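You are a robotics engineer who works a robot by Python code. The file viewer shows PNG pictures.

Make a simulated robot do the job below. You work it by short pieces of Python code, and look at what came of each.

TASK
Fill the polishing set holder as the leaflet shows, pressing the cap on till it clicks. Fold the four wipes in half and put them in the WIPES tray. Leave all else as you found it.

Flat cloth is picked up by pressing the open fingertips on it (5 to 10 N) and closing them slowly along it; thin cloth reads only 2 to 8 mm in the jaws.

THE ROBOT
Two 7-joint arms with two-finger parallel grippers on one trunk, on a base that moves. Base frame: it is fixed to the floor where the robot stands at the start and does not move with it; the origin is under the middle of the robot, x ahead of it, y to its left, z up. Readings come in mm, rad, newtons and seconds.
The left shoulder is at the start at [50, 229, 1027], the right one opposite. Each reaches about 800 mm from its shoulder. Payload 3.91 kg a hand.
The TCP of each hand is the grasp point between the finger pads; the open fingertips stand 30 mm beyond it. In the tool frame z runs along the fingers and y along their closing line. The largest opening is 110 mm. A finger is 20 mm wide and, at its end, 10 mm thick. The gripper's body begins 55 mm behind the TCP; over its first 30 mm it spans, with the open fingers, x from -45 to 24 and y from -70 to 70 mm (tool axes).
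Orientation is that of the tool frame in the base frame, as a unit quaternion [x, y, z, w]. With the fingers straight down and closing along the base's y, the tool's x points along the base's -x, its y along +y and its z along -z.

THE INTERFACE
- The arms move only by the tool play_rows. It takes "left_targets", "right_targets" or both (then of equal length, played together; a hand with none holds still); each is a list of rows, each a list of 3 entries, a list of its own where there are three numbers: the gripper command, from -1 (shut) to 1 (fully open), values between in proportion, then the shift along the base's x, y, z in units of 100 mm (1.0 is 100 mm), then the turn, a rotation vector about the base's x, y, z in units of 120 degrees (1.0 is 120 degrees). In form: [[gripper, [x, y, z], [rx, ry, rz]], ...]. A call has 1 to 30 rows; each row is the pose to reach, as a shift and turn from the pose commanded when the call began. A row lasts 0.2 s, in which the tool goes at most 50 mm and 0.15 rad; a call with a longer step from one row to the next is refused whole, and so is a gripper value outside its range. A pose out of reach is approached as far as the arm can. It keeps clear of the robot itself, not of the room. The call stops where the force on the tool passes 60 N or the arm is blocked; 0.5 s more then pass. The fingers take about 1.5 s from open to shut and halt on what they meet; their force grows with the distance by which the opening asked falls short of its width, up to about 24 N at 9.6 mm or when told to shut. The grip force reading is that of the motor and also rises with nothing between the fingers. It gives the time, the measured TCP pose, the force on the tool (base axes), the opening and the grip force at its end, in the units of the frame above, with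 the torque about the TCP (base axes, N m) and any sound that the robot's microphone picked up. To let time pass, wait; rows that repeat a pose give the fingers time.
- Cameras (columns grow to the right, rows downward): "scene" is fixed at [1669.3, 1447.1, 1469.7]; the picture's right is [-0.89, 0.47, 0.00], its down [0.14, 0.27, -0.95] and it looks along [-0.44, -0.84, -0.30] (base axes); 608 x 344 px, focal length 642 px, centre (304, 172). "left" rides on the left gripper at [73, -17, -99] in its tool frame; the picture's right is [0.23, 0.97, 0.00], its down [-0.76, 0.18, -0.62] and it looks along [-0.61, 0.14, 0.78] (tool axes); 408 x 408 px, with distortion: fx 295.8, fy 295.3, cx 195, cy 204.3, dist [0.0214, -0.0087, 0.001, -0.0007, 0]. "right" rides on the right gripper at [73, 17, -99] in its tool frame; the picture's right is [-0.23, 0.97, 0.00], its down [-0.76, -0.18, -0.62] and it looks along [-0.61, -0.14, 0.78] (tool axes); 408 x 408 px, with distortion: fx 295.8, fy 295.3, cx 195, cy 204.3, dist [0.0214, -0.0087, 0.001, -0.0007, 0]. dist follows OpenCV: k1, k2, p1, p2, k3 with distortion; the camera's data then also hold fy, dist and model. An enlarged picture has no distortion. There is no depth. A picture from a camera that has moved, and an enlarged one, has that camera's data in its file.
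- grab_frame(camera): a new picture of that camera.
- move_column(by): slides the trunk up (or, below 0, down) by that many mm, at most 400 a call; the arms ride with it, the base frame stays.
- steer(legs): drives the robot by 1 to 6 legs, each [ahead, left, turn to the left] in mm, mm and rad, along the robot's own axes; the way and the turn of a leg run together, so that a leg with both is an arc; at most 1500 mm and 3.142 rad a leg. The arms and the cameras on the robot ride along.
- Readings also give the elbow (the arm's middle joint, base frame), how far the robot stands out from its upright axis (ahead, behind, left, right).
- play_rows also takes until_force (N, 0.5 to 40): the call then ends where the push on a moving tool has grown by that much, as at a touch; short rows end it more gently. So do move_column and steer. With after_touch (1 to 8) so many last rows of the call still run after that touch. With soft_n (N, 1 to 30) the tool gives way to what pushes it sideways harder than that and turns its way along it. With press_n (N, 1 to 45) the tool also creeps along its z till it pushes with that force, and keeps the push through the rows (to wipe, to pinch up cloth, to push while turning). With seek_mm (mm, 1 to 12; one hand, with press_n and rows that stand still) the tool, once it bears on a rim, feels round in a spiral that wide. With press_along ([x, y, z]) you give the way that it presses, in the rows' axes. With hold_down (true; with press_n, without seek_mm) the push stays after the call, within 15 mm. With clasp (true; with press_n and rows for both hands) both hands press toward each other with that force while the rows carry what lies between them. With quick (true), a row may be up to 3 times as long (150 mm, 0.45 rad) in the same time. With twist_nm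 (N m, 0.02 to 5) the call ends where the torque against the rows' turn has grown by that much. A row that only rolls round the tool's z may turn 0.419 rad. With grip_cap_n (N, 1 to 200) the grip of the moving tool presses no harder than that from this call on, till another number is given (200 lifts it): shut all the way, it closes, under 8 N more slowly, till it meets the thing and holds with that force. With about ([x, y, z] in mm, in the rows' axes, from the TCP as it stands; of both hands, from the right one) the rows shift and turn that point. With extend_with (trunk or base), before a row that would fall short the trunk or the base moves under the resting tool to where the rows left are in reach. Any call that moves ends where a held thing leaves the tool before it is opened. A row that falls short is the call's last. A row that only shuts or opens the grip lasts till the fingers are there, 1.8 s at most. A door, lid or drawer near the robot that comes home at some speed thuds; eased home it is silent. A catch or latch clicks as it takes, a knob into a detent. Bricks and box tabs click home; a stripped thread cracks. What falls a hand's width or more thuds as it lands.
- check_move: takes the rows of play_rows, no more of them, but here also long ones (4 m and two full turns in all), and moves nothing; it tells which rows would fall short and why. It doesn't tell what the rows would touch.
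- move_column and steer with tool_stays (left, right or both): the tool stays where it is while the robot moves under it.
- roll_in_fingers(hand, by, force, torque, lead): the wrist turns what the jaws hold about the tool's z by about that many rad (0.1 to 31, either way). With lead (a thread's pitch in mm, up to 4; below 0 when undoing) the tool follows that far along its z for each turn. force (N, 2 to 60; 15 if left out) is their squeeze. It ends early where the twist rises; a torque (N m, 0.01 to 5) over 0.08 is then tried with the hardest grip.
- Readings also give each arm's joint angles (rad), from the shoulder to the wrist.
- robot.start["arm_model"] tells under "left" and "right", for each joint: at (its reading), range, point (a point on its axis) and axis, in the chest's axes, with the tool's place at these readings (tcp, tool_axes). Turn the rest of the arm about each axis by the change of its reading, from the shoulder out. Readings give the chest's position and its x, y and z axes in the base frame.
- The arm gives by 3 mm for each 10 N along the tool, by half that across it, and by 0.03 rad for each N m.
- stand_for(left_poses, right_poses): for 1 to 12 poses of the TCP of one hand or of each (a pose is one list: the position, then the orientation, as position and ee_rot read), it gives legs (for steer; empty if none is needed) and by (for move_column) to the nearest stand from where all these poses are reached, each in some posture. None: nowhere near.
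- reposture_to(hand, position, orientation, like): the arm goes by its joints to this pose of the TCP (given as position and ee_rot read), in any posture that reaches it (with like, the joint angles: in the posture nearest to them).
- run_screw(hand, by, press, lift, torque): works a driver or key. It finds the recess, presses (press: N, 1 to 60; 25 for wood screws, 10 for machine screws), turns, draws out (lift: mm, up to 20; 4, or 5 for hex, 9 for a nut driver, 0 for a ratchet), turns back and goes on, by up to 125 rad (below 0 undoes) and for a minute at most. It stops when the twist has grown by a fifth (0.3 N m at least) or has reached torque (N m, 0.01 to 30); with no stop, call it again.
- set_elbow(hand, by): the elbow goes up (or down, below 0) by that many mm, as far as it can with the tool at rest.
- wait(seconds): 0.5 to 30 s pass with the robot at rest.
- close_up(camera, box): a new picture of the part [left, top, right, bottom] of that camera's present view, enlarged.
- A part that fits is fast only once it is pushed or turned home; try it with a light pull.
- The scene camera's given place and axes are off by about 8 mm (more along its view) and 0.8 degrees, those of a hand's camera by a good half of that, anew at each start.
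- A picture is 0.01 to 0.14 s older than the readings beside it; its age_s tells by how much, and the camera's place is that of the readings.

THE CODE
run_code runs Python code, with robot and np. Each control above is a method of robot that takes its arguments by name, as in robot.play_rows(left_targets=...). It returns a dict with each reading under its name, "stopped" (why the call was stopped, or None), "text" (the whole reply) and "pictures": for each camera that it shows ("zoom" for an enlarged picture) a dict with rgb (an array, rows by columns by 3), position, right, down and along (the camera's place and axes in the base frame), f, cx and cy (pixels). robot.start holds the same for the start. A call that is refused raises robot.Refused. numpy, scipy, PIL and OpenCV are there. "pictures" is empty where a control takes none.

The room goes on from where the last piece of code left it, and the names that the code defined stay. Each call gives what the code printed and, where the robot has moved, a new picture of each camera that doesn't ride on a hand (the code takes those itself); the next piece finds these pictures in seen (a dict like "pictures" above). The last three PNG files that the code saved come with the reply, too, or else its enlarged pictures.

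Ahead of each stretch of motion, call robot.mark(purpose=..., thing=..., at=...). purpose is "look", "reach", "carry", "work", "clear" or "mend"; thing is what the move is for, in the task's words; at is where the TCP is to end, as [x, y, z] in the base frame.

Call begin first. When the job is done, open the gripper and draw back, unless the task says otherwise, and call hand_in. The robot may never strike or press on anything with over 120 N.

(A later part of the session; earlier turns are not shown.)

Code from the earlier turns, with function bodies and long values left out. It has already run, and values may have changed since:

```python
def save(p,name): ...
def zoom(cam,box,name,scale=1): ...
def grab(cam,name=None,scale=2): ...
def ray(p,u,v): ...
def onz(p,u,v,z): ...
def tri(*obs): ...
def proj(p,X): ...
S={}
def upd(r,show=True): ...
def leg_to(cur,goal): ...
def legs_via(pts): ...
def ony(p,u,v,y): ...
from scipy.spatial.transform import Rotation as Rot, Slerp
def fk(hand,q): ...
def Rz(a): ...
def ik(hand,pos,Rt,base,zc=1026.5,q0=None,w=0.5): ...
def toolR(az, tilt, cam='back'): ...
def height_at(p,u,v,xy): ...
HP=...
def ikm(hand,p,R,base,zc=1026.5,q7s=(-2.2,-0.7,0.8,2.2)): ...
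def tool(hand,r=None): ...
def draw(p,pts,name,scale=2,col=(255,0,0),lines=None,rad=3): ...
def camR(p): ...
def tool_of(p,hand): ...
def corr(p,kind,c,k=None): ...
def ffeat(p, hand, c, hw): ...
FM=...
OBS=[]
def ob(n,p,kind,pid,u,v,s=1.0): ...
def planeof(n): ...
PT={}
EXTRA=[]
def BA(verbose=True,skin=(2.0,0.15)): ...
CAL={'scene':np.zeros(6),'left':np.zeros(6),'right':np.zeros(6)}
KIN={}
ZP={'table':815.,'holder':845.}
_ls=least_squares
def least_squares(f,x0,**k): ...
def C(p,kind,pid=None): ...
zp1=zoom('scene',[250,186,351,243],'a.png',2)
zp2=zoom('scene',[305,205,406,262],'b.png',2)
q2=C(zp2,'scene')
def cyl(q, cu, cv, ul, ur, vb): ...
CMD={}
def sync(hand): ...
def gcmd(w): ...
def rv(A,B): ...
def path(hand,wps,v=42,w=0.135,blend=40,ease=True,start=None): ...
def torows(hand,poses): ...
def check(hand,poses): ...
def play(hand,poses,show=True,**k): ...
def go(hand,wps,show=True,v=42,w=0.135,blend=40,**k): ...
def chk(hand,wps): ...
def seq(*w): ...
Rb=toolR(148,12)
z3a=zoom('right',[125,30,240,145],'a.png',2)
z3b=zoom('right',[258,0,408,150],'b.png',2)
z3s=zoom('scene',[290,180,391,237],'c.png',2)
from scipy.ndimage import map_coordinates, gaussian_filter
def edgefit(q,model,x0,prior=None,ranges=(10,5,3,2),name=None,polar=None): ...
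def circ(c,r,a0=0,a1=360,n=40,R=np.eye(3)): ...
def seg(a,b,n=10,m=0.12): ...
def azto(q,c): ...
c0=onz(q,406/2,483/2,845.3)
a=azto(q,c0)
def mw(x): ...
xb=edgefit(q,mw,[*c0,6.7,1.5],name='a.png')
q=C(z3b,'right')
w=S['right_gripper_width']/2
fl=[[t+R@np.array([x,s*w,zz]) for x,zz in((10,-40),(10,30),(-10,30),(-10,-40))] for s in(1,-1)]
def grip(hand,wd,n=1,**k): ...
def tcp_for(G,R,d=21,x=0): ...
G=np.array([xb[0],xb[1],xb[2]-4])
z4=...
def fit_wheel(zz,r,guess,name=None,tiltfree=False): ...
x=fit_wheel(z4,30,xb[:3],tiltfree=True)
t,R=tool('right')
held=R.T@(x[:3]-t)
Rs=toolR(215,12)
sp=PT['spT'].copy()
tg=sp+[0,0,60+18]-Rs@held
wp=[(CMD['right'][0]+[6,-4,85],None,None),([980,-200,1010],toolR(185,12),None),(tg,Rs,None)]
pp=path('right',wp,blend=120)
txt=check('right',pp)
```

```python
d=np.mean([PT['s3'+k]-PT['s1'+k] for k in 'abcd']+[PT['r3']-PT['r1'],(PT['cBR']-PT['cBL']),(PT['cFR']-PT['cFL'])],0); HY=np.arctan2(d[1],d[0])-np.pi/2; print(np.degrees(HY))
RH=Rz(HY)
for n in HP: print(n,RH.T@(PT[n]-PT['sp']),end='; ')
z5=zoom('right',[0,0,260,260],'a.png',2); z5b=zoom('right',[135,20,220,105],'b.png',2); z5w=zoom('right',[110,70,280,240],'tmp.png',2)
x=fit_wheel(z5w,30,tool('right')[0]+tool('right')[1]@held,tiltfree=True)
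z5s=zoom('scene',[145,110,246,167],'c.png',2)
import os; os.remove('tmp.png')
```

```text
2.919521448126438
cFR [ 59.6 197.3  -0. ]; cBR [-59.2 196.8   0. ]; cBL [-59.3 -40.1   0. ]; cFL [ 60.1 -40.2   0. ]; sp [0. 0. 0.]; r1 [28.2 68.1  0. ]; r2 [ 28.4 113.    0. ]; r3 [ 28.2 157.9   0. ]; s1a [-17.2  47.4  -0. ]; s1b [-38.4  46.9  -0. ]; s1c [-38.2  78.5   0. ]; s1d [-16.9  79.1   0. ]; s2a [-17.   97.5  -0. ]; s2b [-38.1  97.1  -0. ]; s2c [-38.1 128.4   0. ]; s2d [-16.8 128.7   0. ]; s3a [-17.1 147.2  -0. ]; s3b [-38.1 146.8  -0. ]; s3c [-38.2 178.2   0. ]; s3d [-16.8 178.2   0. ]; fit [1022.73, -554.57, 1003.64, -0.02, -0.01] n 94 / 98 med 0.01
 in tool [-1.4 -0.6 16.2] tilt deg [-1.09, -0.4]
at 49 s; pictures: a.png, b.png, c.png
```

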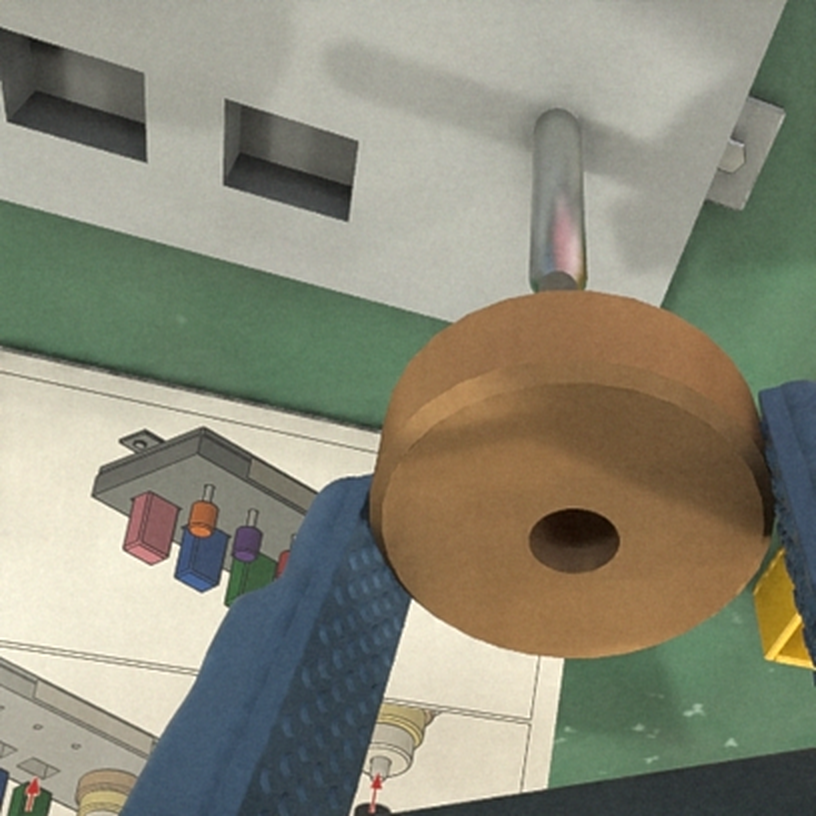

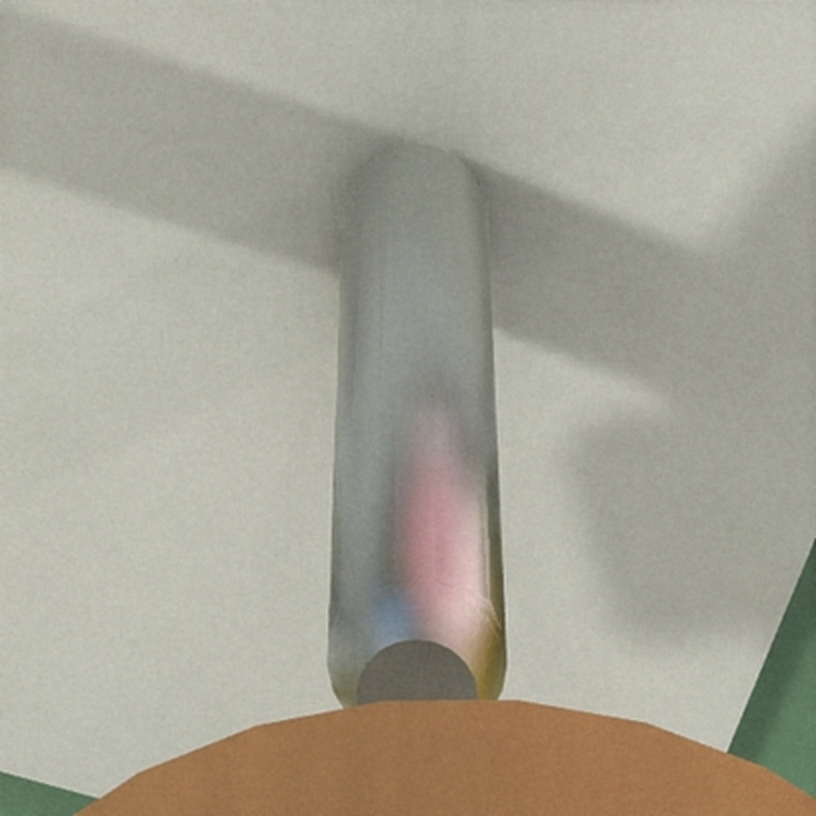

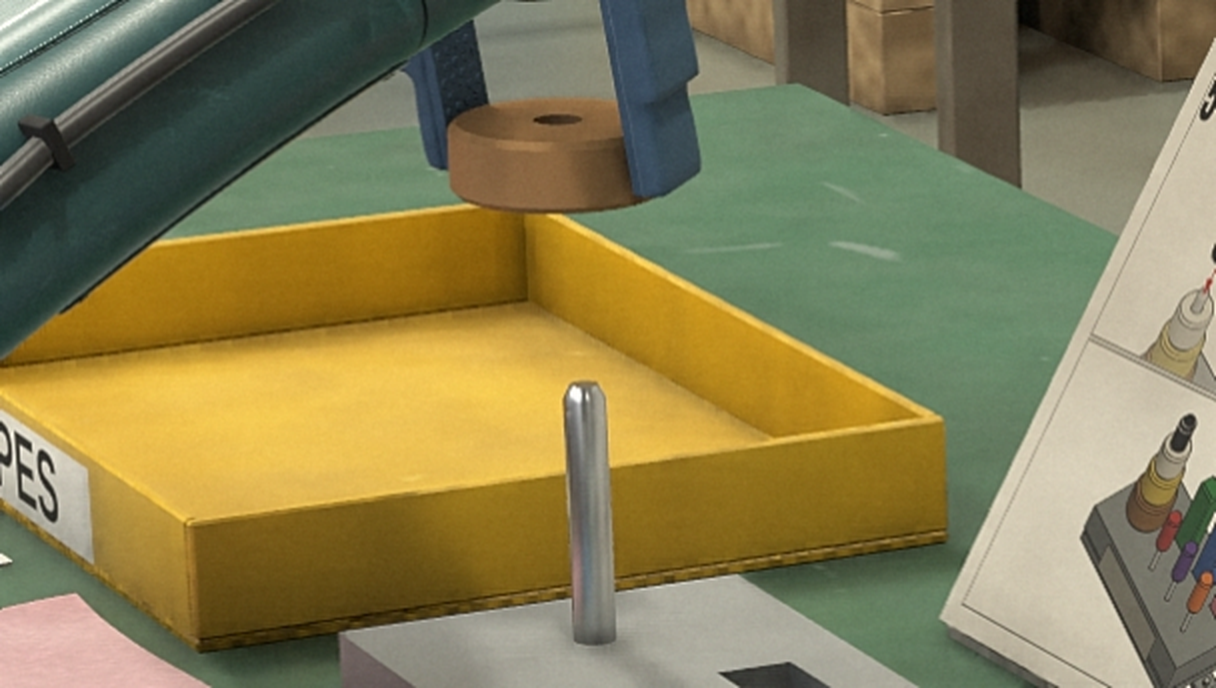

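```python
RANGE=[]; FREE={'spT'}
def BA(verbose=True,skin=(2.0,0.15)):
    names=sorted({o[0] for o in OBS}); pids=sorted({o[3] for o in OBS if o[3]}); pls=sorted(ZP)
    for n in names:
        if n not in PT:
            o=[o for o in OBS if o[0]==n]
            if len({k[2] for k in o})>1: PT[n]=tri(*[(C(k[1],k[2]),k[4],k[5]) for k in o])[0]
            else: PT[n]=onz(C(o[0][1],o[0][2]),o[0][4],o[0][5],ZP.get(planeof(n),850))
    x0=np.r_[CAL['scene'],CAL['left'],CAL['right'],CAL.get('hw',np.zeros(3)),[ZP[k] for k in pls],np.concatenate([KIN.get(k,np.zeros(6)) for k in pids]),np.concatenate([PT[n] for n in names])]
    def unpack(x):
        c={'scene':x[0:6],'left':x[6:12],'right':x[12:18],'hw':x[18:21]}; i=21; zp={k:x[i+j] for j,k in enumerate(pls)}; i+=len(pls)
        kin={k:x[i+6*j:i+6*j+6] for j,k in enumerate(pids)}; i+=6*len(pids)
        return c,zp,kin,{n:x[i+3*j:i+3*j+3] for j,n in enumerate(names)}
    groups={}
    for o in OBS: groups.setdefault(id(o[1]),[]).append(o)
    def f(x,rep=False):
        c,zp,kin,pt=unpack(x); r=[]
        for g in groups.values():
            q=corr(g[0][1],g[0][2],c[g[0][2]],kin.get(g[0][3]))
            e=(proj(q,[pt[o[0]] for o in g])-[[o[4],o[5]] for o in g])/np.array([[o[6]] for o in g]); r.append(e.ravel())
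            if rep:
                for o,ee in zip(g,e):
                    if np.abs(ee).max()>2.2: print('  res',o[0],o[2],o[3],ee)
        for n,p,kind,pi,dd,sg in RANGE:
            e=(np.linalg.norm(corr(p,kind,c[kind],kin.get(pi))['position']-pt[n])-dd)/sg; r.append([e])
            if rep and abs(e)>2: print('  range',n,e)
        for p,hand,s,w,a,b,ea,eb in FM:
            q=ffeat(p,hand,c[hand],0); y=s*(w/2+c['hw'][0]); xw=10+c['hw'][1]; zt_=30+c['hw'][2]
            uv=proj(q,[[xw,y,zt_],[-xw,y,zt_],[xw,y,-30],[-xw,y,-30]])*2
            e=[(uv[0]-a)/2,(uv[1]-b)/2]
            for k,pp in((0,ea),(1,eb)):
                d=uv[k+2]-uv[k]; d/=np.linalg.norm(d); w_=np.array(pp)-uv[k]; e.append([(d[0]*w_[1]-d[1]*w_[0])/4])
            r.append(np.concatenate(e))
        r.append(c['scene']/np.r_[[7]*3,[np.radians(.6)]*3])
        for hh in('left','right'): r.append(c[hh]/np.r_[[3]*3,[np.radians(.35)]*3])
        r.append(c['hw']/[0.7,0.5,0.3])
        for k in pids: r.append(kin[k]/np.r_[[skin[0]]*3,[np.radians(skin[1])]*3])
        for n in names:
            pl_=planeof(n)
            if pl_: r.append([(pt[n][2]-zp[pl_])/(0.5 if pl_=='table' else 0.05)])
        for fn in EXTRA: r.append(np.atleast_1d(fn(pt,zp,kin)))
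        return np.concatenate(r)
    s=_ls(f,x0,x_scale='jac',max_nfev=60)
    c,zp,kin,pt=unpack(s.x); CAL.update(c); ZP.update(zp); KIN.update(kin); PT.update(pt)
    if verbose:
        f(s.x,True); print('cost',round(s.cost,1),len(s.fun)-len(s.x))
        for k in('scene','left','right'): print(k,c[k][:3],np.degrees(c[k][3:]).round(2).tolist())
        print('hw',c['hw'],{k:round(float(v),1) for k,v in zp.items()})
        for k in pids:
            if k[0]=='R': print(k,kin[k][:3],np.degrees(kin[k][3:]).round(2).tolist())
def tie(n,zz,pi,X,sg=0.5):
    q=C(zz,'right'); u,v=proj(q,X)[0]*2; ob(n,zz,'right',pi,u,v,1.0); RANGE.append((n,zz,'right',pi,np.linalg.norm(X-q['position']),sg))
def told(X,pi,t):  # true point -> the told frame of pose pi (told TCP t)
    k=KIN[pi]; return t+Rot.from_rotvec(k[3:]).as_matrix().T@(X-t-k[:3])
tie('wh5',z5w,'R5',x[:3]); ob('wh5',z5s,'scene',None,557.5,119,1.5)
tie('br',z3a,'R3',xb[:3],0.7); ob('br',zp2,'scene',None,361.5,372,1.2)
ob('cap',z3b,'right','R3',456,447,2); ob('cap',zp2,'scene',None,436,183,1.5)
for n,(u,v) in dict(s1d=(225.5,99.5),s1a=(358,142),s1b=(349,221.5),s1c=(223,185.5),s2a=(144.5,73),s2b=(147,161.5),s2c=(7,123.5)).items(): ob(n,z5,'right','R5',u,v,1.0)
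ob('spT',z5b,'right','R5',417.5,692,2); ob('sp',z5b,'right','R5',413.5,214,4)
EXTRA.append(lambda pt,zp,kin:(pt['br'][2]-zp['table']-21)/0.7)
BA()
t,R=tool('right'); print('spT true',PT['spT'],'told',told(PT['spT'],'R5',t),'wheel told',told(PT['wh5'],'R5',t),'true',PT['wh5'],PT['br'],PT['cap'])
```

```text
cost 54.0 136
scene [ 5.6  5.5 -0.2] [0.16, 0.36, -0.3]
left [0.9 1.7 3.6] [-0.13, -0.03, -0.1]
right [-2.3  4.6 -0.8] [-0.39, -0.19, -0.23]
hw [ 0.5 -0.4 -0. ] {'holder': 851.6, 'table': 823.9}
R1 [-0.3  2.2 -1.9] [0.14, -0.02, -0.01]
R2 [-0.6  1.3 -2. ] [0.17, 0.02, 0.09]
R3 [-0.2 -1.2  1.5] [0.03, -0.03, 0.07]
R5 [ 2.5 -0.1 -2.5] [0.05, -0.11, -0.16]
spT true [1021.9 -554.   925.5] told [1019.3 -554.   928. ] wheel told [1022.9 -554.5 1003.8] true [1025.4 -554.6 1001.2] [910.9 189.1 845. ] [842.9 106.9 845.9]
at 49 s; pictures: none, as the robot has not moved
```

```python
t,R=tool('right'); spt=told(PT['spT'],'R5',t); wh=told(PT['wh5'],'R5',t)
off=CMD['right'][0]-t
tg=t+(spt+[0,0,18+5]-wh); print(tg,off)
robot.mark(purpose='carry',thing='brown wheel',at=(tg-[0,0,78]).tolist())
go('right',[(tg,None,None)],v=30)
z6s=zoom('scene',[145,122,246,179],'c.png',2)
t6,R6=tool('right'); print('wheel now',wh+t6-t, 'spindle',spt)
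```

```text
[1023.4 -551.8  966.4] [ 0.4 -0.9  0. ]
t 49.6 n 3 stop: None | right [1023.4 -551.   967. ] err [0.  0.8 0.6] [-0.1  0.3 -0.3] F [-0.6, 0.0, -0.8] w 59.0 gf 24.1 q [1.95, 0.34, -1.76, 1.31, -1.38, 1.47, -2.3] elb [1113.0, -234.2, 1133.1] chest [1553.5, -348.9, 1026.5]
    right joints allow a turn about the tool's z of: [5.585, -0.698] / stops so far: 1
wheel now [1019.3 -553.2  951.6] spindle [1019.3 -554.   928. ]
at 50 s; pictures: scene, c.png
```

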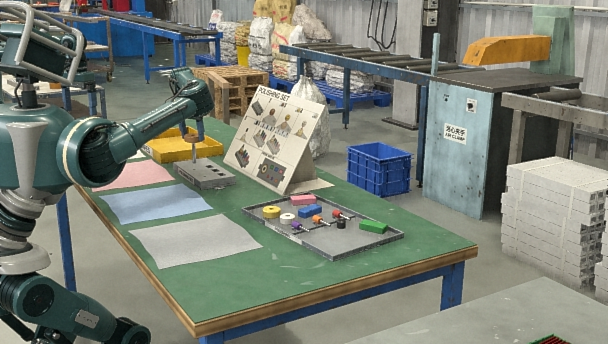

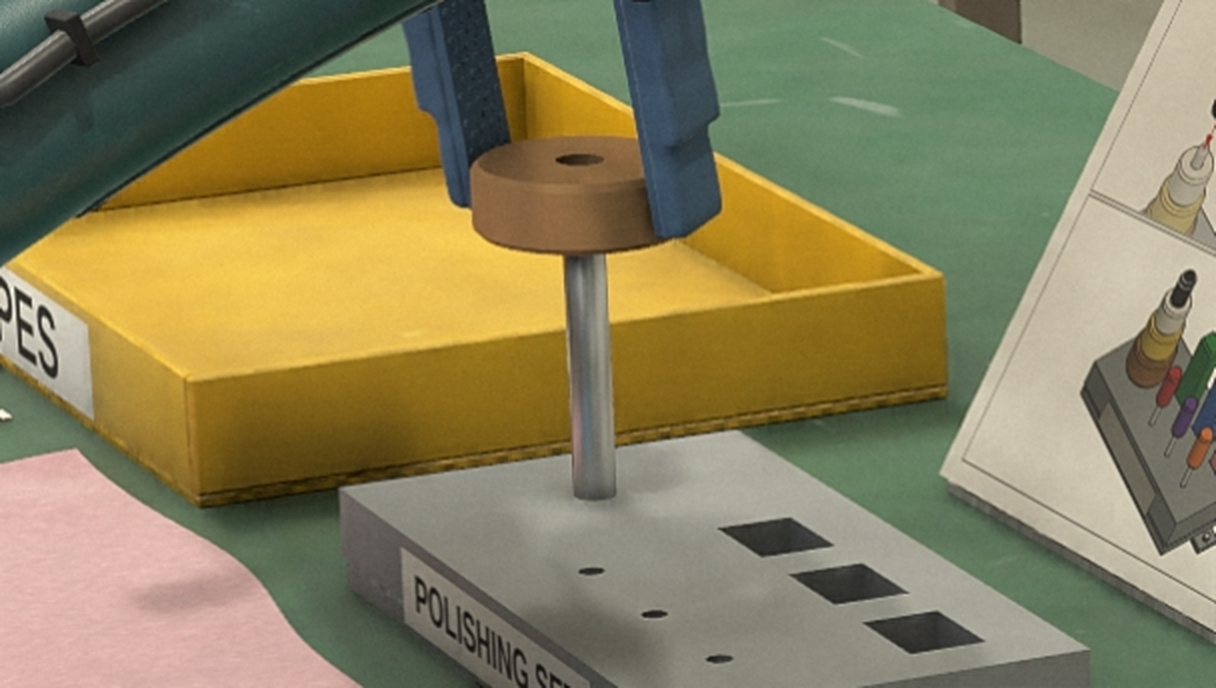

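```python
def meas_to(hand,target):  # commanded place that brings the measured TCP to target
    return np.asarray(target,float)+(CMD[hand][0]-tool(hand)[0])
t6,_=tool('right'); whn=wh+t6-t
tgm=t6+(spt+[0,0,-73.8+18-1]-whn); print(tgm)
tgc=meas_to('right',tgm)
pp=path('right',[([tgc[0],tgc[1],CMD['right'][0][2]-4],None,None),(tgc,None,None)],v=6,blend=2)
play('right',pp,until_force=8)
z7s=zoom('scene',[145,130,246,187],'c.png',2); grab('right','a.png');
```

```text
[1023.4 -551.8  886.6]
t 53.4 n 15 stop: None | right [1023.1 -552.2  889.9] err [-0.3  0.4  3.8] [-0.   0.5 -0.4] F [0.3, 0.2, 5.2] w 59.0 gf 24.0 q [1.83, 0.36, -1.81, 1.38, -1.48, 1.35, -2.24] elb [1101.9, -233.8, 1098.0] chest [1553.9, -348.8, 1026.6]
    right joints allow a turn about the tool's z of: [5.236, -0.698] / stops so far: 1
at 53 s; pictures: scene, c.png, a.png
```

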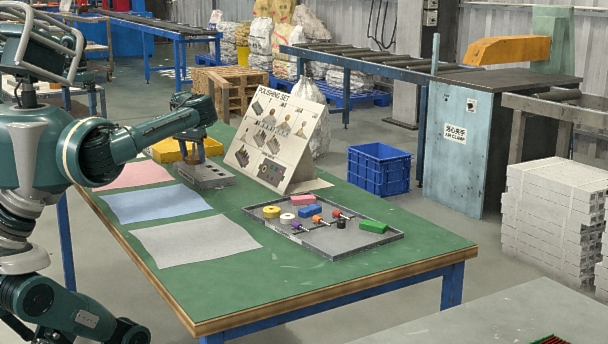

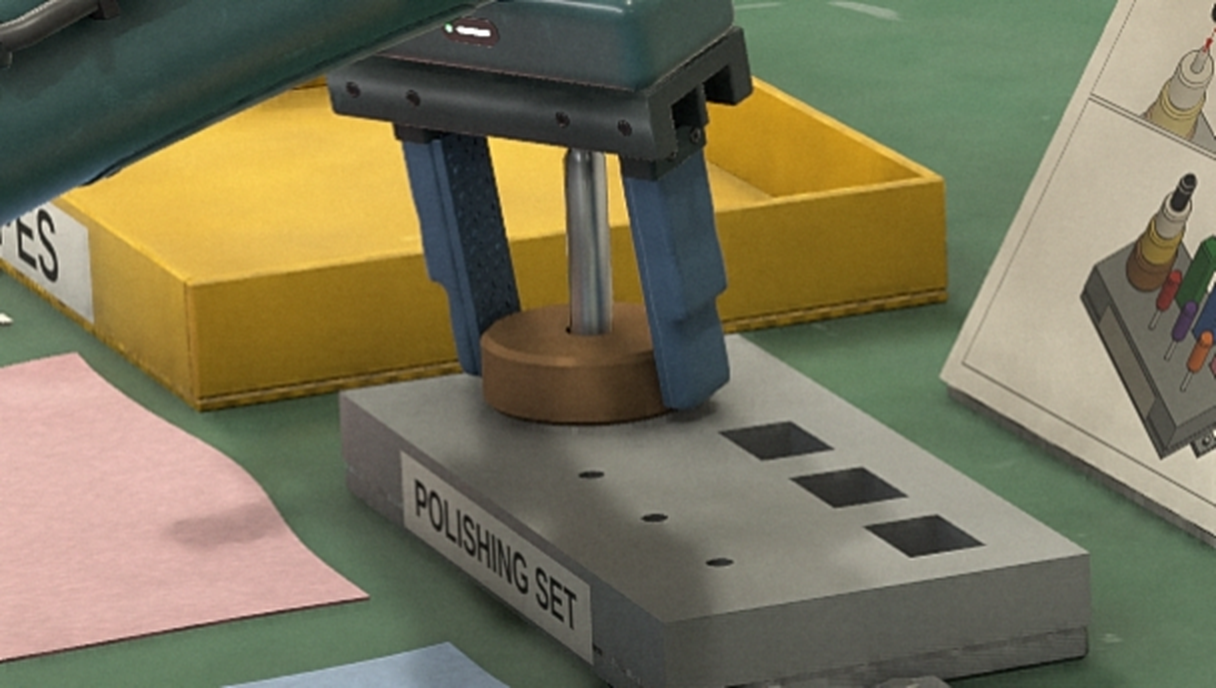

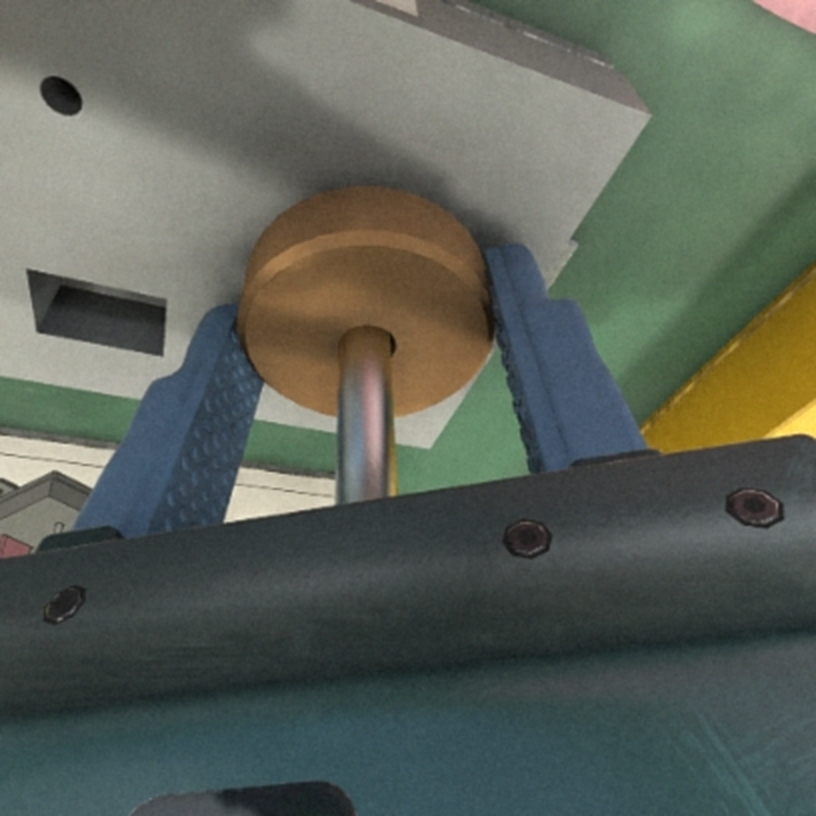

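```python
t7,R7=tool('right'); t5,R5=tool_of(z5w,'right')
x=fit_wheel(z5w,30,wh,tiltfree=False); t5,R5=tool_of(z5w,'right'); held=R5.T@(x[:3]-t5); print(held)
SPW=t7+R7@held; print('wheel top centre seated (told)',SPW,'at entry',t6+R6@held)
zt=ZP['table']; zf=zt+3; q1=C(zp1,'scene'); q2=C(zp2,'scene')
Y=onz(q1,260/2,275.5/2,zf+18); Wt=onz(q1,454/2,357/2,zf+18); print(Y,Wt)
Ry=toolR(160,12); p0=CMD['right'][0]
pre=tcp_for(Y+[0,0,-6],Ry)+[3,0,62]
robot.mark(purpose='clear',thing='brown wheel',at=(p0+[0,0,100]).tolist())
grip('right',74.,show=False)
wp=[(p0+[0,0,125],None,None),([990,-250,985],toolR(188,12),None),(pre,Ry,70)]
pp=path('right',wp,blend=45); txt=check('right',pp); print(txt, S['right_gripper_width'])
if txt.startswith('every'):
    robot.mark(purpose='reach',thing='yellow wheel',at=(pre-[3,0,62]).tolist())
    play('right',pp)
    pr8=grab('right','a.png')
    u,v=proj(C(pr8,'right'),Y)[0]; z8=zoom('right',[int(u-60),int(v-65),int(u+60),int(v+55)],'b.png',2)
```

```text
fit [1022.95, -554.54, 1003.87, -0.01, -0.0] n 91 / 98 med 0.02
 in tool [ -25.9    1.3 -111. ] tilt deg [-0.5, -0.11]
[-1.  -0.4 16. ]
wheel top centre seated (told) [1019.2 -554.4  874.5] at entry [1019.6 -553.2  951.5]
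[969.5 -55.  844.9] [953.   11.3 844.9]
every row is in reach 74.0
t 58.6 n 16 stop: None | right [976.2 -56.5 921.9] err [-0.4  0.   0.4] [-0.2 -0.1 -0. ] F [-0.1, -0.1, -0.7] w 71.0 gf 0.1 q [2.06, 1.64, -1.78, 1.82, -1.71, 1.75, -2.14] elb [1247.0, 97.9, 1022.1] chest [1553.5, -349.0, 1026.8]
    right joints allow a turn about the tool's z of: [5.061, -0.873] / stops so far: 1
at 59 s; pictures: scene, a.png, b.png
```

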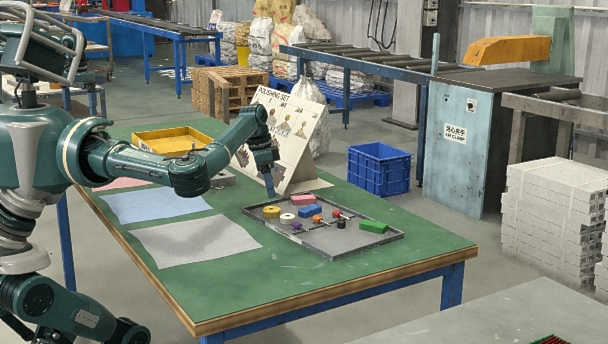

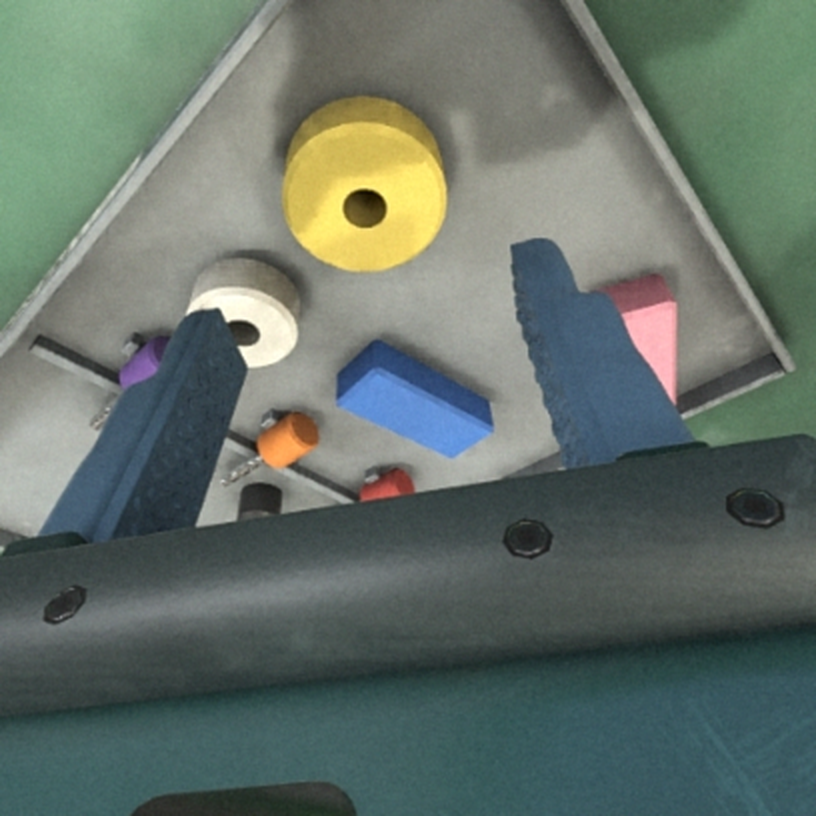

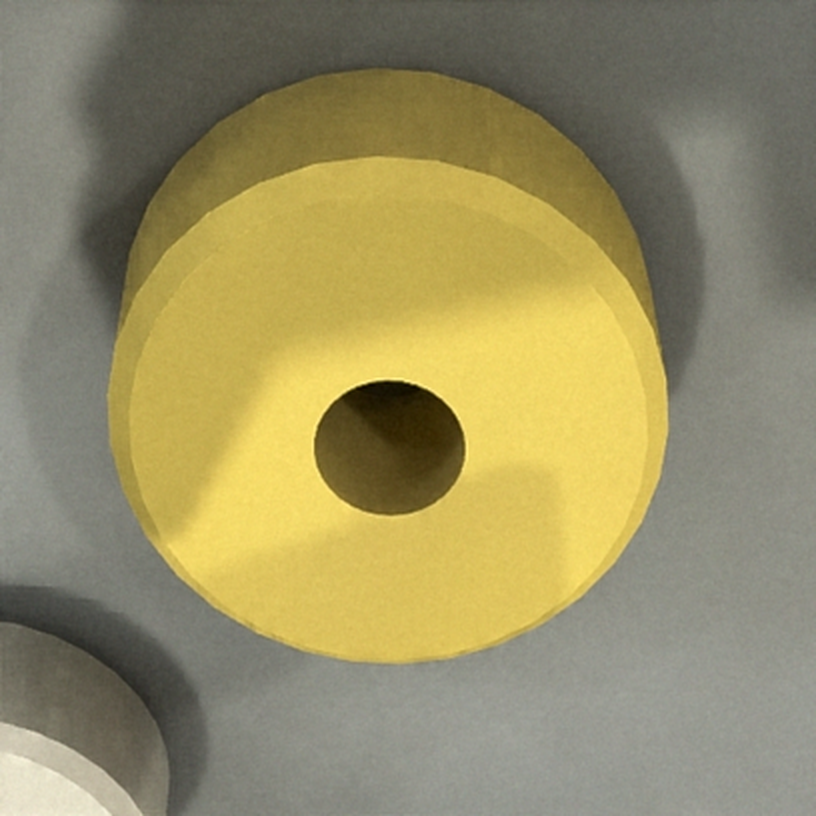

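```python
z8b=zoom('right',[110,150,260,300],'c.png',2)
g=onz(C(z8,'right'),390/2,447.5/2,844)
xy=fit_wheel(z8,25,g)
G=np.array([xy[0],xy[1],xy[2]-4]); tg=tcp_for(G,Ry); print(tg)
pp=path('right',[(tg+[0,0,30],None,None),(tg,None,None)],v=30,blend=20); pp+=[[tg,Ry,0.]]
txt=check('right',pp); print(txt)
if txt.startswith('every') and abs(xy[2]-844)<5:
    robot.mark(purpose='reach',thing='yellow wheel',at=tg.tolist())
    play('right',pp)
    z9=zoom('right',[110,70,280,240],'b.png',2)
    x=fit_wheel(z9,25,xy[:3],name='b.png',tiltfree=True)
```

```text
fit [970.18, -53.44, 845.07, -0.0, 0.0] n 93 / 98 med 0.23
 in tool [ 9.3 -1.  76.6] tilt deg [-0.06, 0.06]
[974.3 -54.9 861.6]
every row is in reach
t 60.7 n 4 stop: None | right [975.1 -55.1 861.8] err [ 0.8 -0.2  0.2] [-0.  -0.1 -0. ] F [0.0, 0.3, -0.1] w 49.0 gf 24.0 q [2.05, 1.68, -1.94, 1.84, -1.77, 1.58, -2.12] elb [1256.8, 103.0, 1012.1] chest [1553.5, -349.0, 1025.8]
    right joints allow a turn about the tool's z of: [5.061, -0.873] / stops so far: 1
fit [970.26, -52.36, 844.68, -0.01, 0.0] n 97 / 98 med 0.02
 in tool [-1.8 -0.9 17.9] tilt deg [-0.75, 0.17]
at 61 s; pictures: scene, c.png, b.png
```

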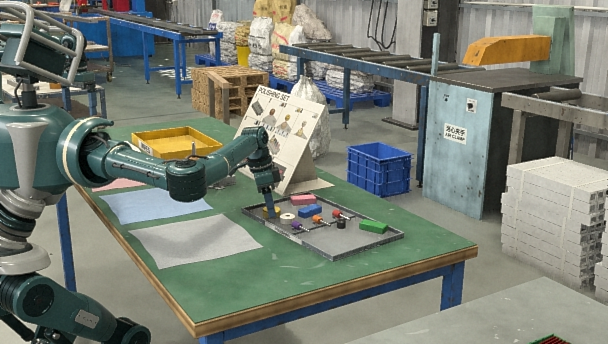

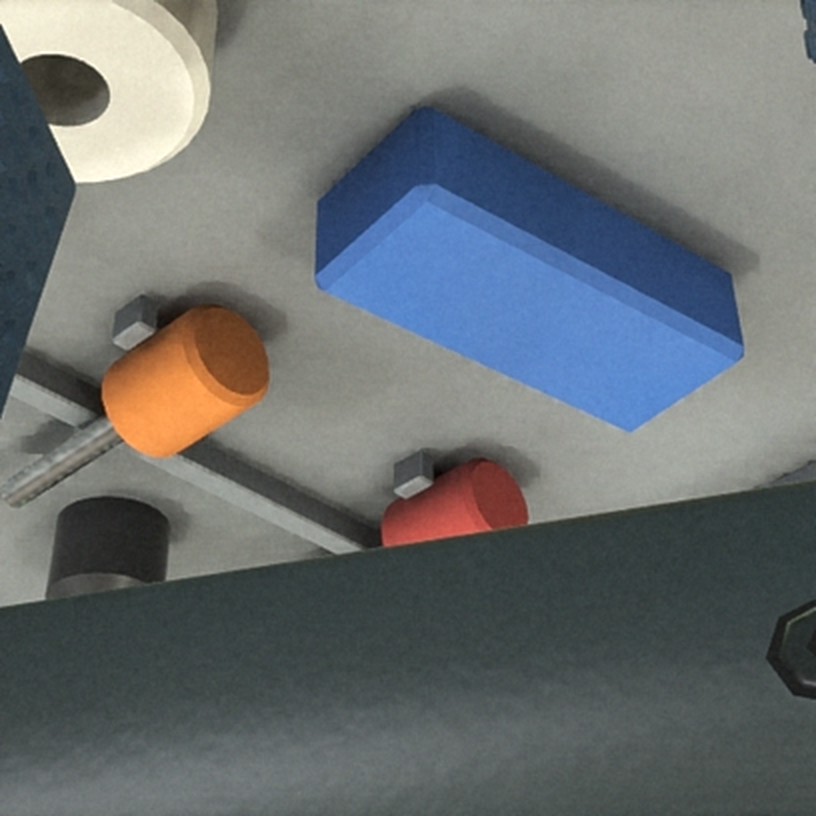

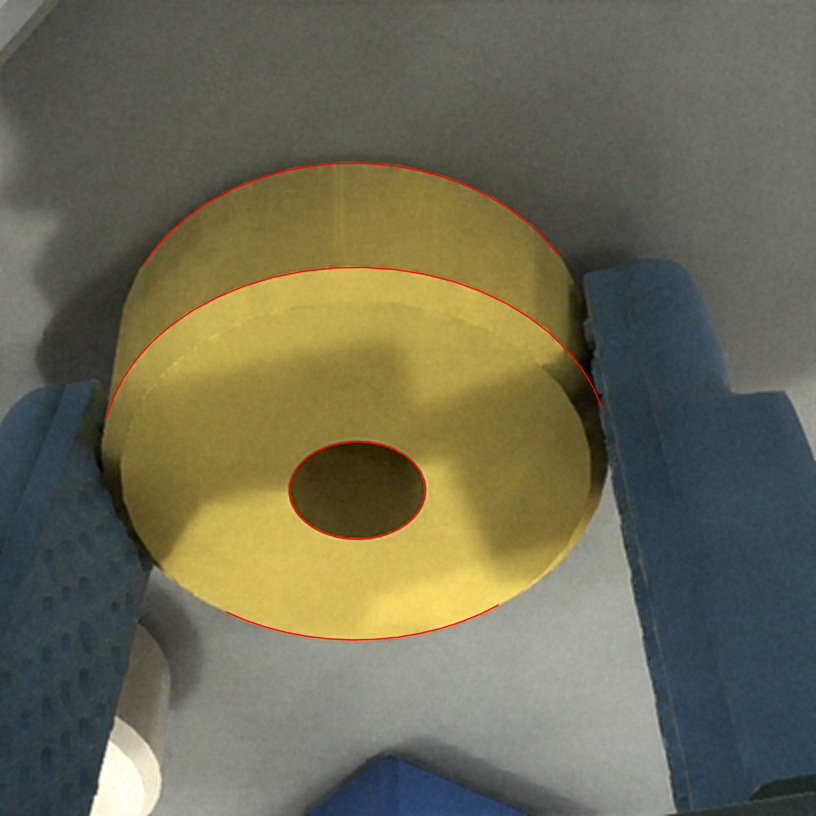

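```python
t,R=tool('right'); held=R.T@(x[:3]-t)+[0.3,0.2,0]
ENT=np.array([1019.2,-553.6,951.5])
tg=ENT-Rs@held; print(tg)
p0=CMD['right'][0]
wp=[(p0+[0,0,80],None,None),([995,-260,990],toolR(190,12),None),(tg+[0,0,35],Rs,None),(tg,Rs,None)]
pp=path('right',wp,blend=70); txt=check('right',pp); print(txt)
if txt.startswith('every'):
    robot.mark(purpose='carry',thing='yellow wheel',at=(tg-[0,0,59]).tolist())
    play('right',pp)
    zs=zoom('scene',[145,122,246,179],'c.png',2); zw_=zoom('right',[110,70,280,240],'b.png',2)
    t,R=tool('right'); x=fit_wheel(zw_,25,t+R@held)
```

```text
[1023.9 -551.2  968.7]
every row is in reach
t 64.4 n 16 stop: None | right [1024.3 -551.7  969.3] err [ 0.4 -0.5  0.6] [ 0.1  0.2 -0.3] F [-0.1, -0.3, -0.7] w 49.0 gf 24.1 q [1.94, 0.34, -1.74, 1.3, -1.38, 1.49, -2.3] elb [1113.0, -235.0, 1132.1] chest [1553.5, -349.0, 1025.8]
    right joints allow a turn about the tool's z of: [5.585, -0.698] / stops so far: 1
fit [1019.33, -554.75, 952.38, -0.0, -0.0] n 96 / 98 med 0.22
 in tool [-2.2 -0.3 17.8] tilt deg [-0.17, -0.01]
at 64 s; pictures: scene, c.png, b.png
```

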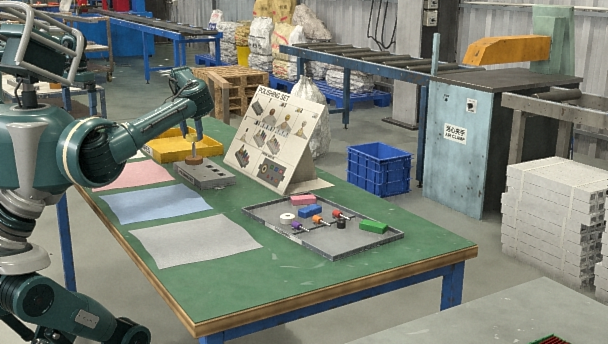

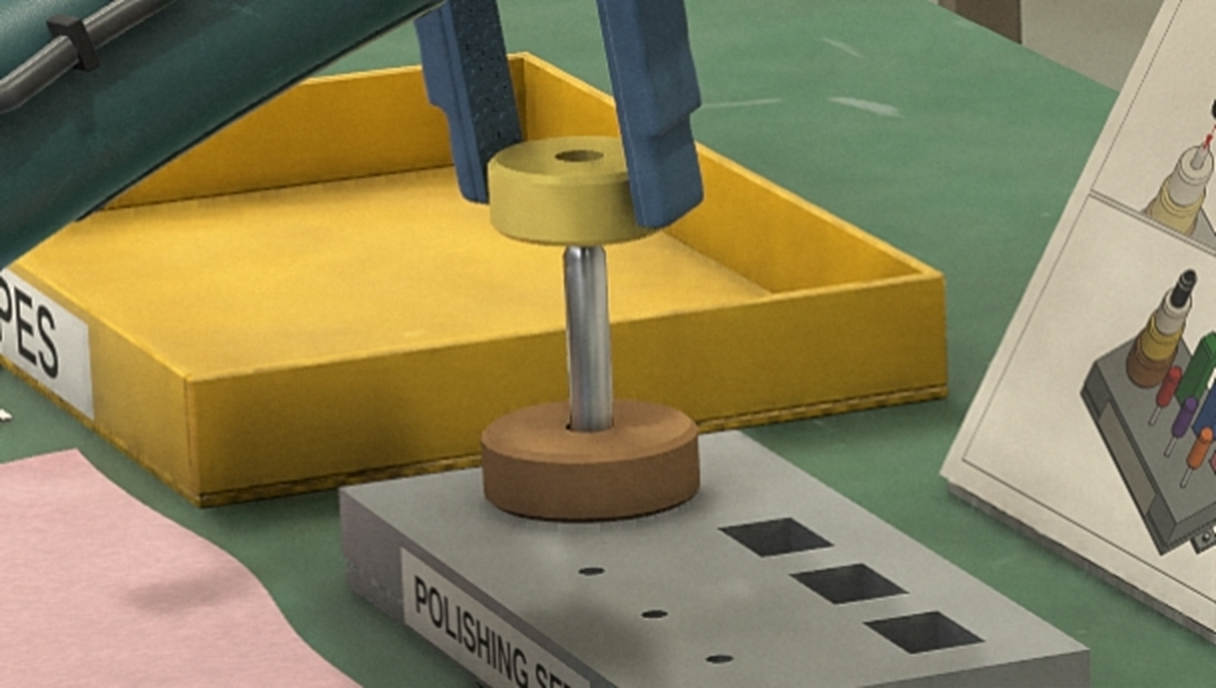

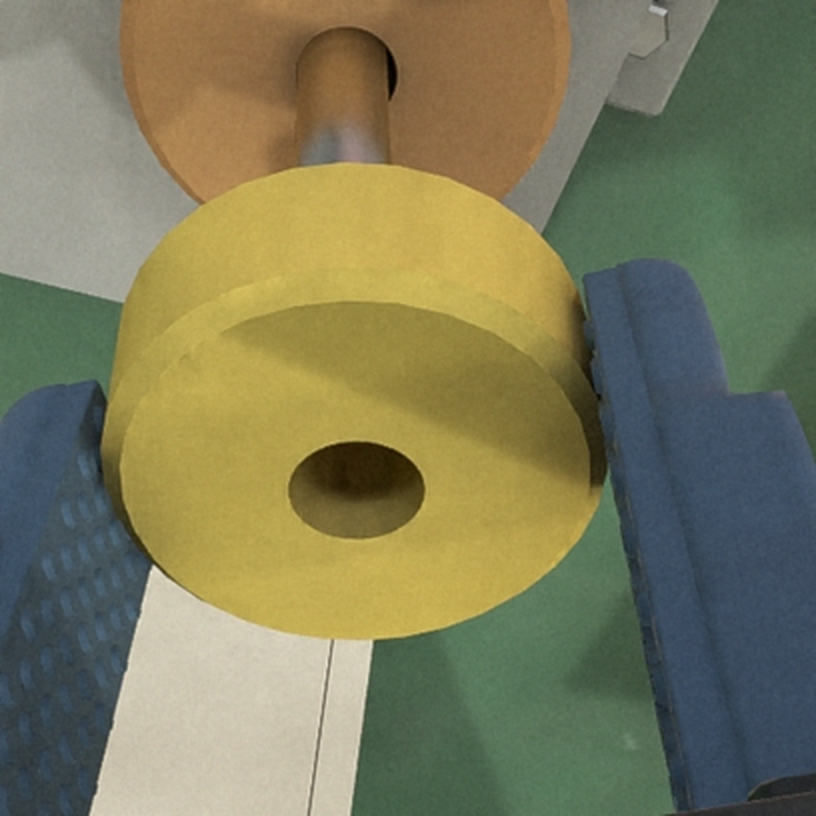

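```python
def slide(cur,goal,f=8,v=6,first=4):
    tgc=CMD['right'][0]+(np.asarray(goal)-cur)
    pp=path('right',[([tgc[0],tgc[1],CMD['right'][0][2]-first],None,None),(tgc,None,None)],v=v,blend=2)
    t0,_=tool('right'); r=play('right',pp,until_force=f); return cur+tool('right')[0]-t0,r
now,r=slide(x[:3],[1018.8,-553.8,892.5-1.5]); print(now)
zs=zoom('scene',[145,130,246,187],'c.png',2)
if abs(now[2]-892.5)<3:
    Rw=toolR(152,12); p0=CMD['right'][0]
    pre=tcp_for(Wt+[0.7,1.5,-4],Rw)+[3,0,60]
    robot.mark(purpose='clear',thing='yellow wheel',at=(p0+[0,0,85]).tolist())
    grip('right',64.,show=False)
    wp=[(p0+[0,0,105],None,None),([990,-250,985],toolR(185,12),None),(pre,Rw,56)]
    pp=path('right',wp,blend=42); txt=check('right',pp); print(txt, S['right_gripper_width'])
    if txt.startswith('every'):
        robot.mark(purpose='reach',thing='white wheel',at=(pre-[3,0,60]).tolist())
        play('right',pp)
        pr10=grab('right','a.png')
        u,v=proj(C(pr10,'right'),Wt)[0]; z10=zoom('right',[int(u-55),int(v-60),int(u+55),int(v+50)],'b.png',2)
        xw=fit_wheel(z10,20,Wt+[0.7,1.5,0],name='b.png')
```

```text
t 67.4 n 12 stop: None | right [1024.1 -550.9  911.4] err [ 0.7 -0.7  4.1] [ 0.1  0.4 -0.3] F [0.2, -0.2, 5.4] w 49.0 gf 23.8 q [1.86, 0.36, -1.78, 1.37, -1.46, 1.39, -2.25] elb [1104.0, -232.0, 1106.0] chest [1553.9, -348.9, 1025.9]
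    right joints allow a turn about the tool's z of: [5.411, -0.698] / stops so far: 1
[1019.1 -554.   894.5]
every row is in reach 64.0
t 72.3 n 17 stop: None | right [960.6  10.9 922.3] err [0.  0.2 0.8] [ 0.2 -0.2  0.2] F [0.0, 0.2, -0.6] w 56.8 gf 0.1 q [2.07, 1.68, -1.74, 1.64, -1.78, 1.78, -2.23] elb [1257.1, 102.9, 1012.1] chest [1553.6, -349.1, 1022.0]
    right joints allow a turn about the tool's z of: [5.236, -0.698] / stops so far: 1
fit [954.07, 13.38, 844.62, -0.01, 0.0] n 89 / 98 med 0.14
 in tool [ 9.2  1.2 77.4] tilt deg [-0.45, 0.03]
at 72 s; pictures: scene, c.png, a.png, b.png
```

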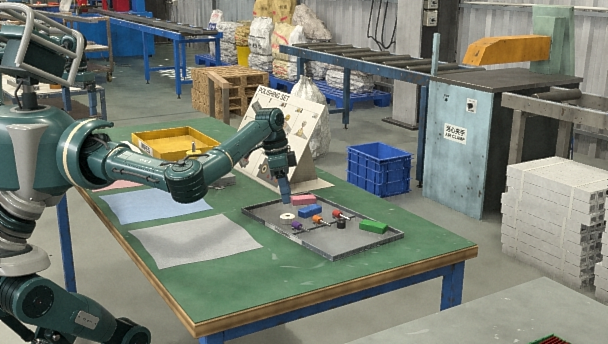

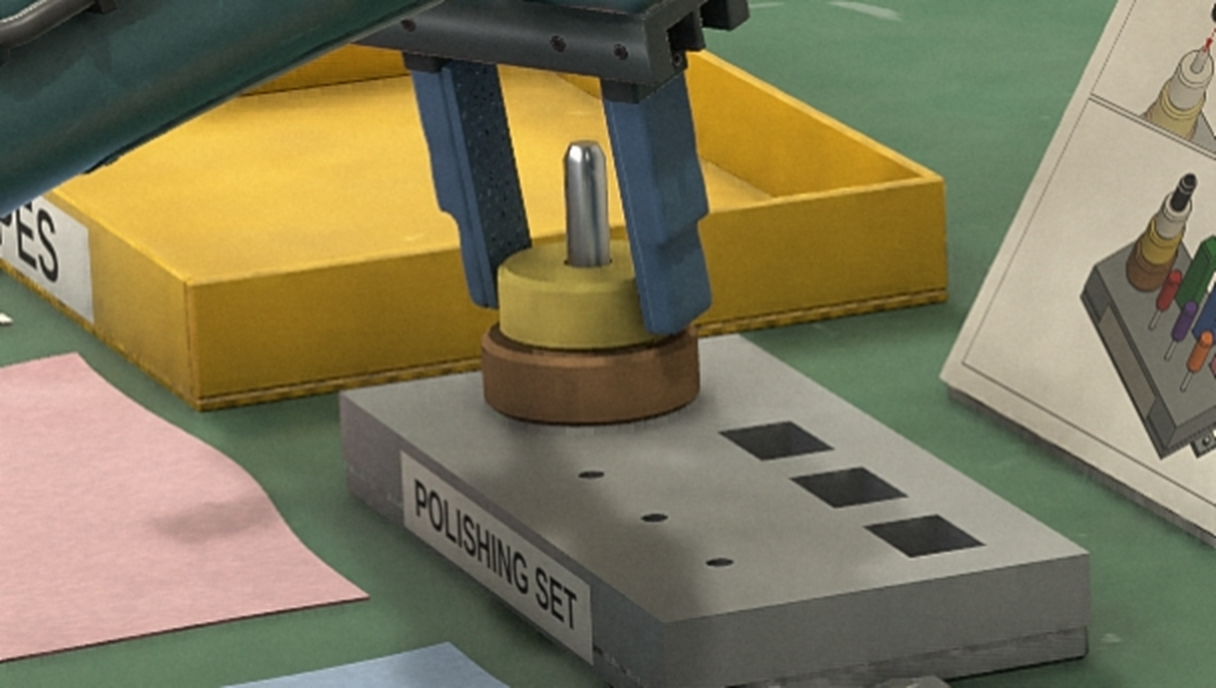

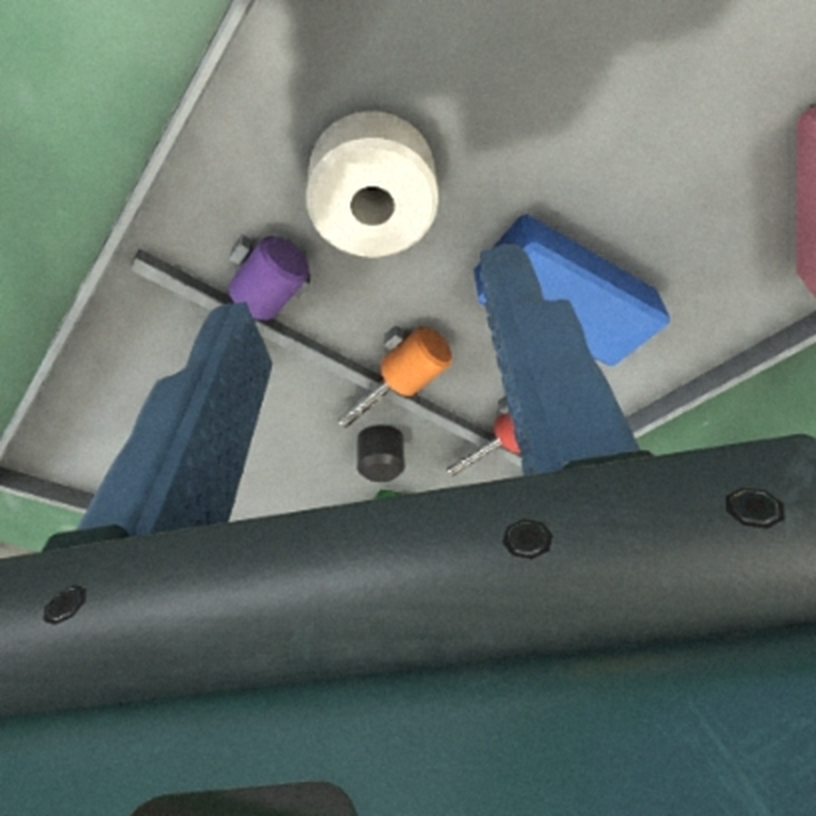

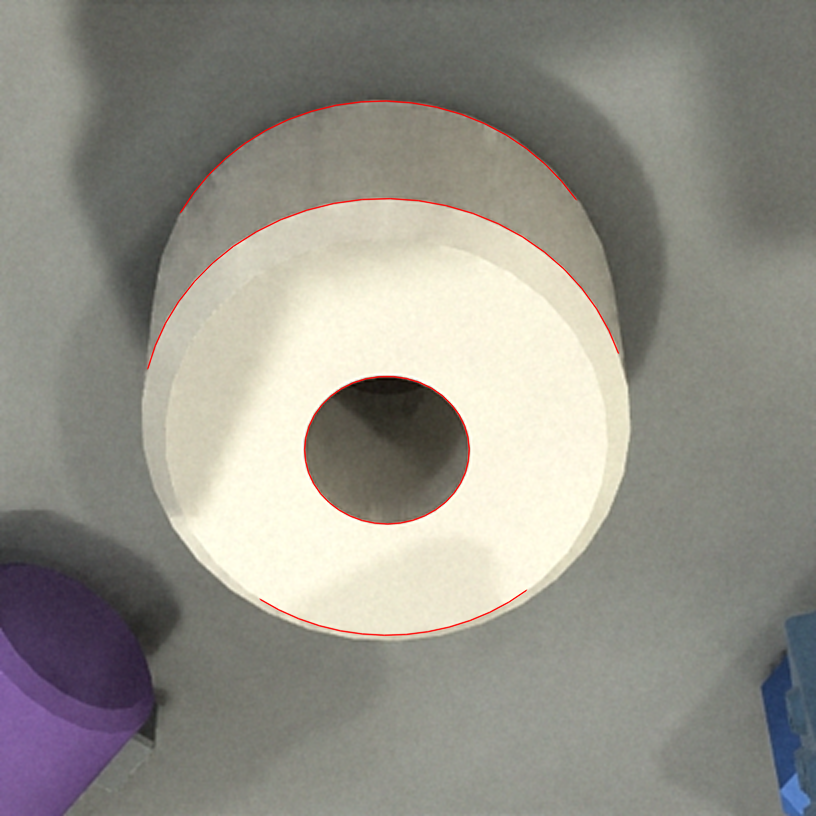

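```python
z10b=zoom('right',[100,105,240,245],'a.png',2)
G=np.array([xw[0],xw[1],xw[2]-4]); tg=tcp_for(G,Rw)+[-0.5,0.8,0]; print(tg)
pp=path('right',[(tg+[0,0,30],None,51),(tg,None,None)],v=25,blend=15); pp+=[[tg,Rw,0.]]
txt=check('right',pp); print(txt)
if txt.startswith('every'):
    robot.mark(purpose='reach',thing='white wheel',at=tg.tolist())
    play('right',pp)
    z11=zoom('right',[110,70,280,240],'b.png',2)
    x=fit_wheel(z11,20,xw[:3],name='b.png',tiltfree=True)
    t,R=tool('right'); held=R.T@(x[:3]-t)+[0,0.4,0]
    if abs(S['right_gripper_width']-39)<2 and np.abs(x[3:5]).max()<0.04:
        tg=ENT+[0,0,1]-Rs@held; p0=CMD['right'][0]
        wp=[(p0+[0,0,80],None,None),([995,-260,990],toolR(188,12),None),(tg+[0,0,35],Rs,None),(tg,Rs,None)]
        pp=path('right',wp,blend=70); txt=check('right',pp); print(txt)
        if txt.startswith('every'):
            robot.mark(purpose='carry',thing='white wheel',at=(tg-[0,0,41]).tolist())
            play('right',pp)
            zs=zoom('scene',[145,122,246,179],'c.png',2); zw_=zoom('right',[110,70,280,240],'b.png',2)
            t,R=tool('right'); x=fit_wheel(zw_,20,t+R@held)
```

```text
[957.4  12.1 861.2]
every row is in reach
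t 74.2 n 5 stop: None | right [958.1  12.2 862.2] err [0.7 0.1 1. ] [ 0.1 -0.1  0.1] F [-0.3, -0.3, -0.3] w 39.0 gf 24.0 q [1.96, 1.72, -1.82, 1.67, -1.78, 1.59, -2.2] elb [1267.8, 107.9, 1008.0] chest [1553.6, -349.2, 1022.1]
    right joints allow a turn about the tool's z of: [5.236, -0.698] / stops so far: 1
fit [954.54, 15.01, 844.68, -0.02, 0.01] n 97 / 98 med 0.02
 in tool [-0.7 -0.8 18.1] tilt deg [-1.0, 0.43]
every row is in reach
t 78.1 n 17 stop: None | right [1023.2 -551.2  970.5] err [0.1 0.1 0.5] [-0.2  0.3  0.1] F [0.0, -0.4, -0.7] w 39.0 gf 24.0 q [1.88, 0.35, -1.62, 1.3, -1.47, 1.56, -2.3] elb [1107.0, -235.0, 1112.0] chest [1553.6, -349.1, 1022.5]
    right joints allow a turn about the tool's z of: [5.585, -0.698] / stops so far: 1
fit [1018.93, -553.46, 953.66, -0.01, -0.0] n 94 / 98 med 0.24
 in tool [-1.1 -0.6 17.5] tilt deg [-0.49, -0.04]
at 78 s; pictures: scene, a.png, c.png, b.png
```

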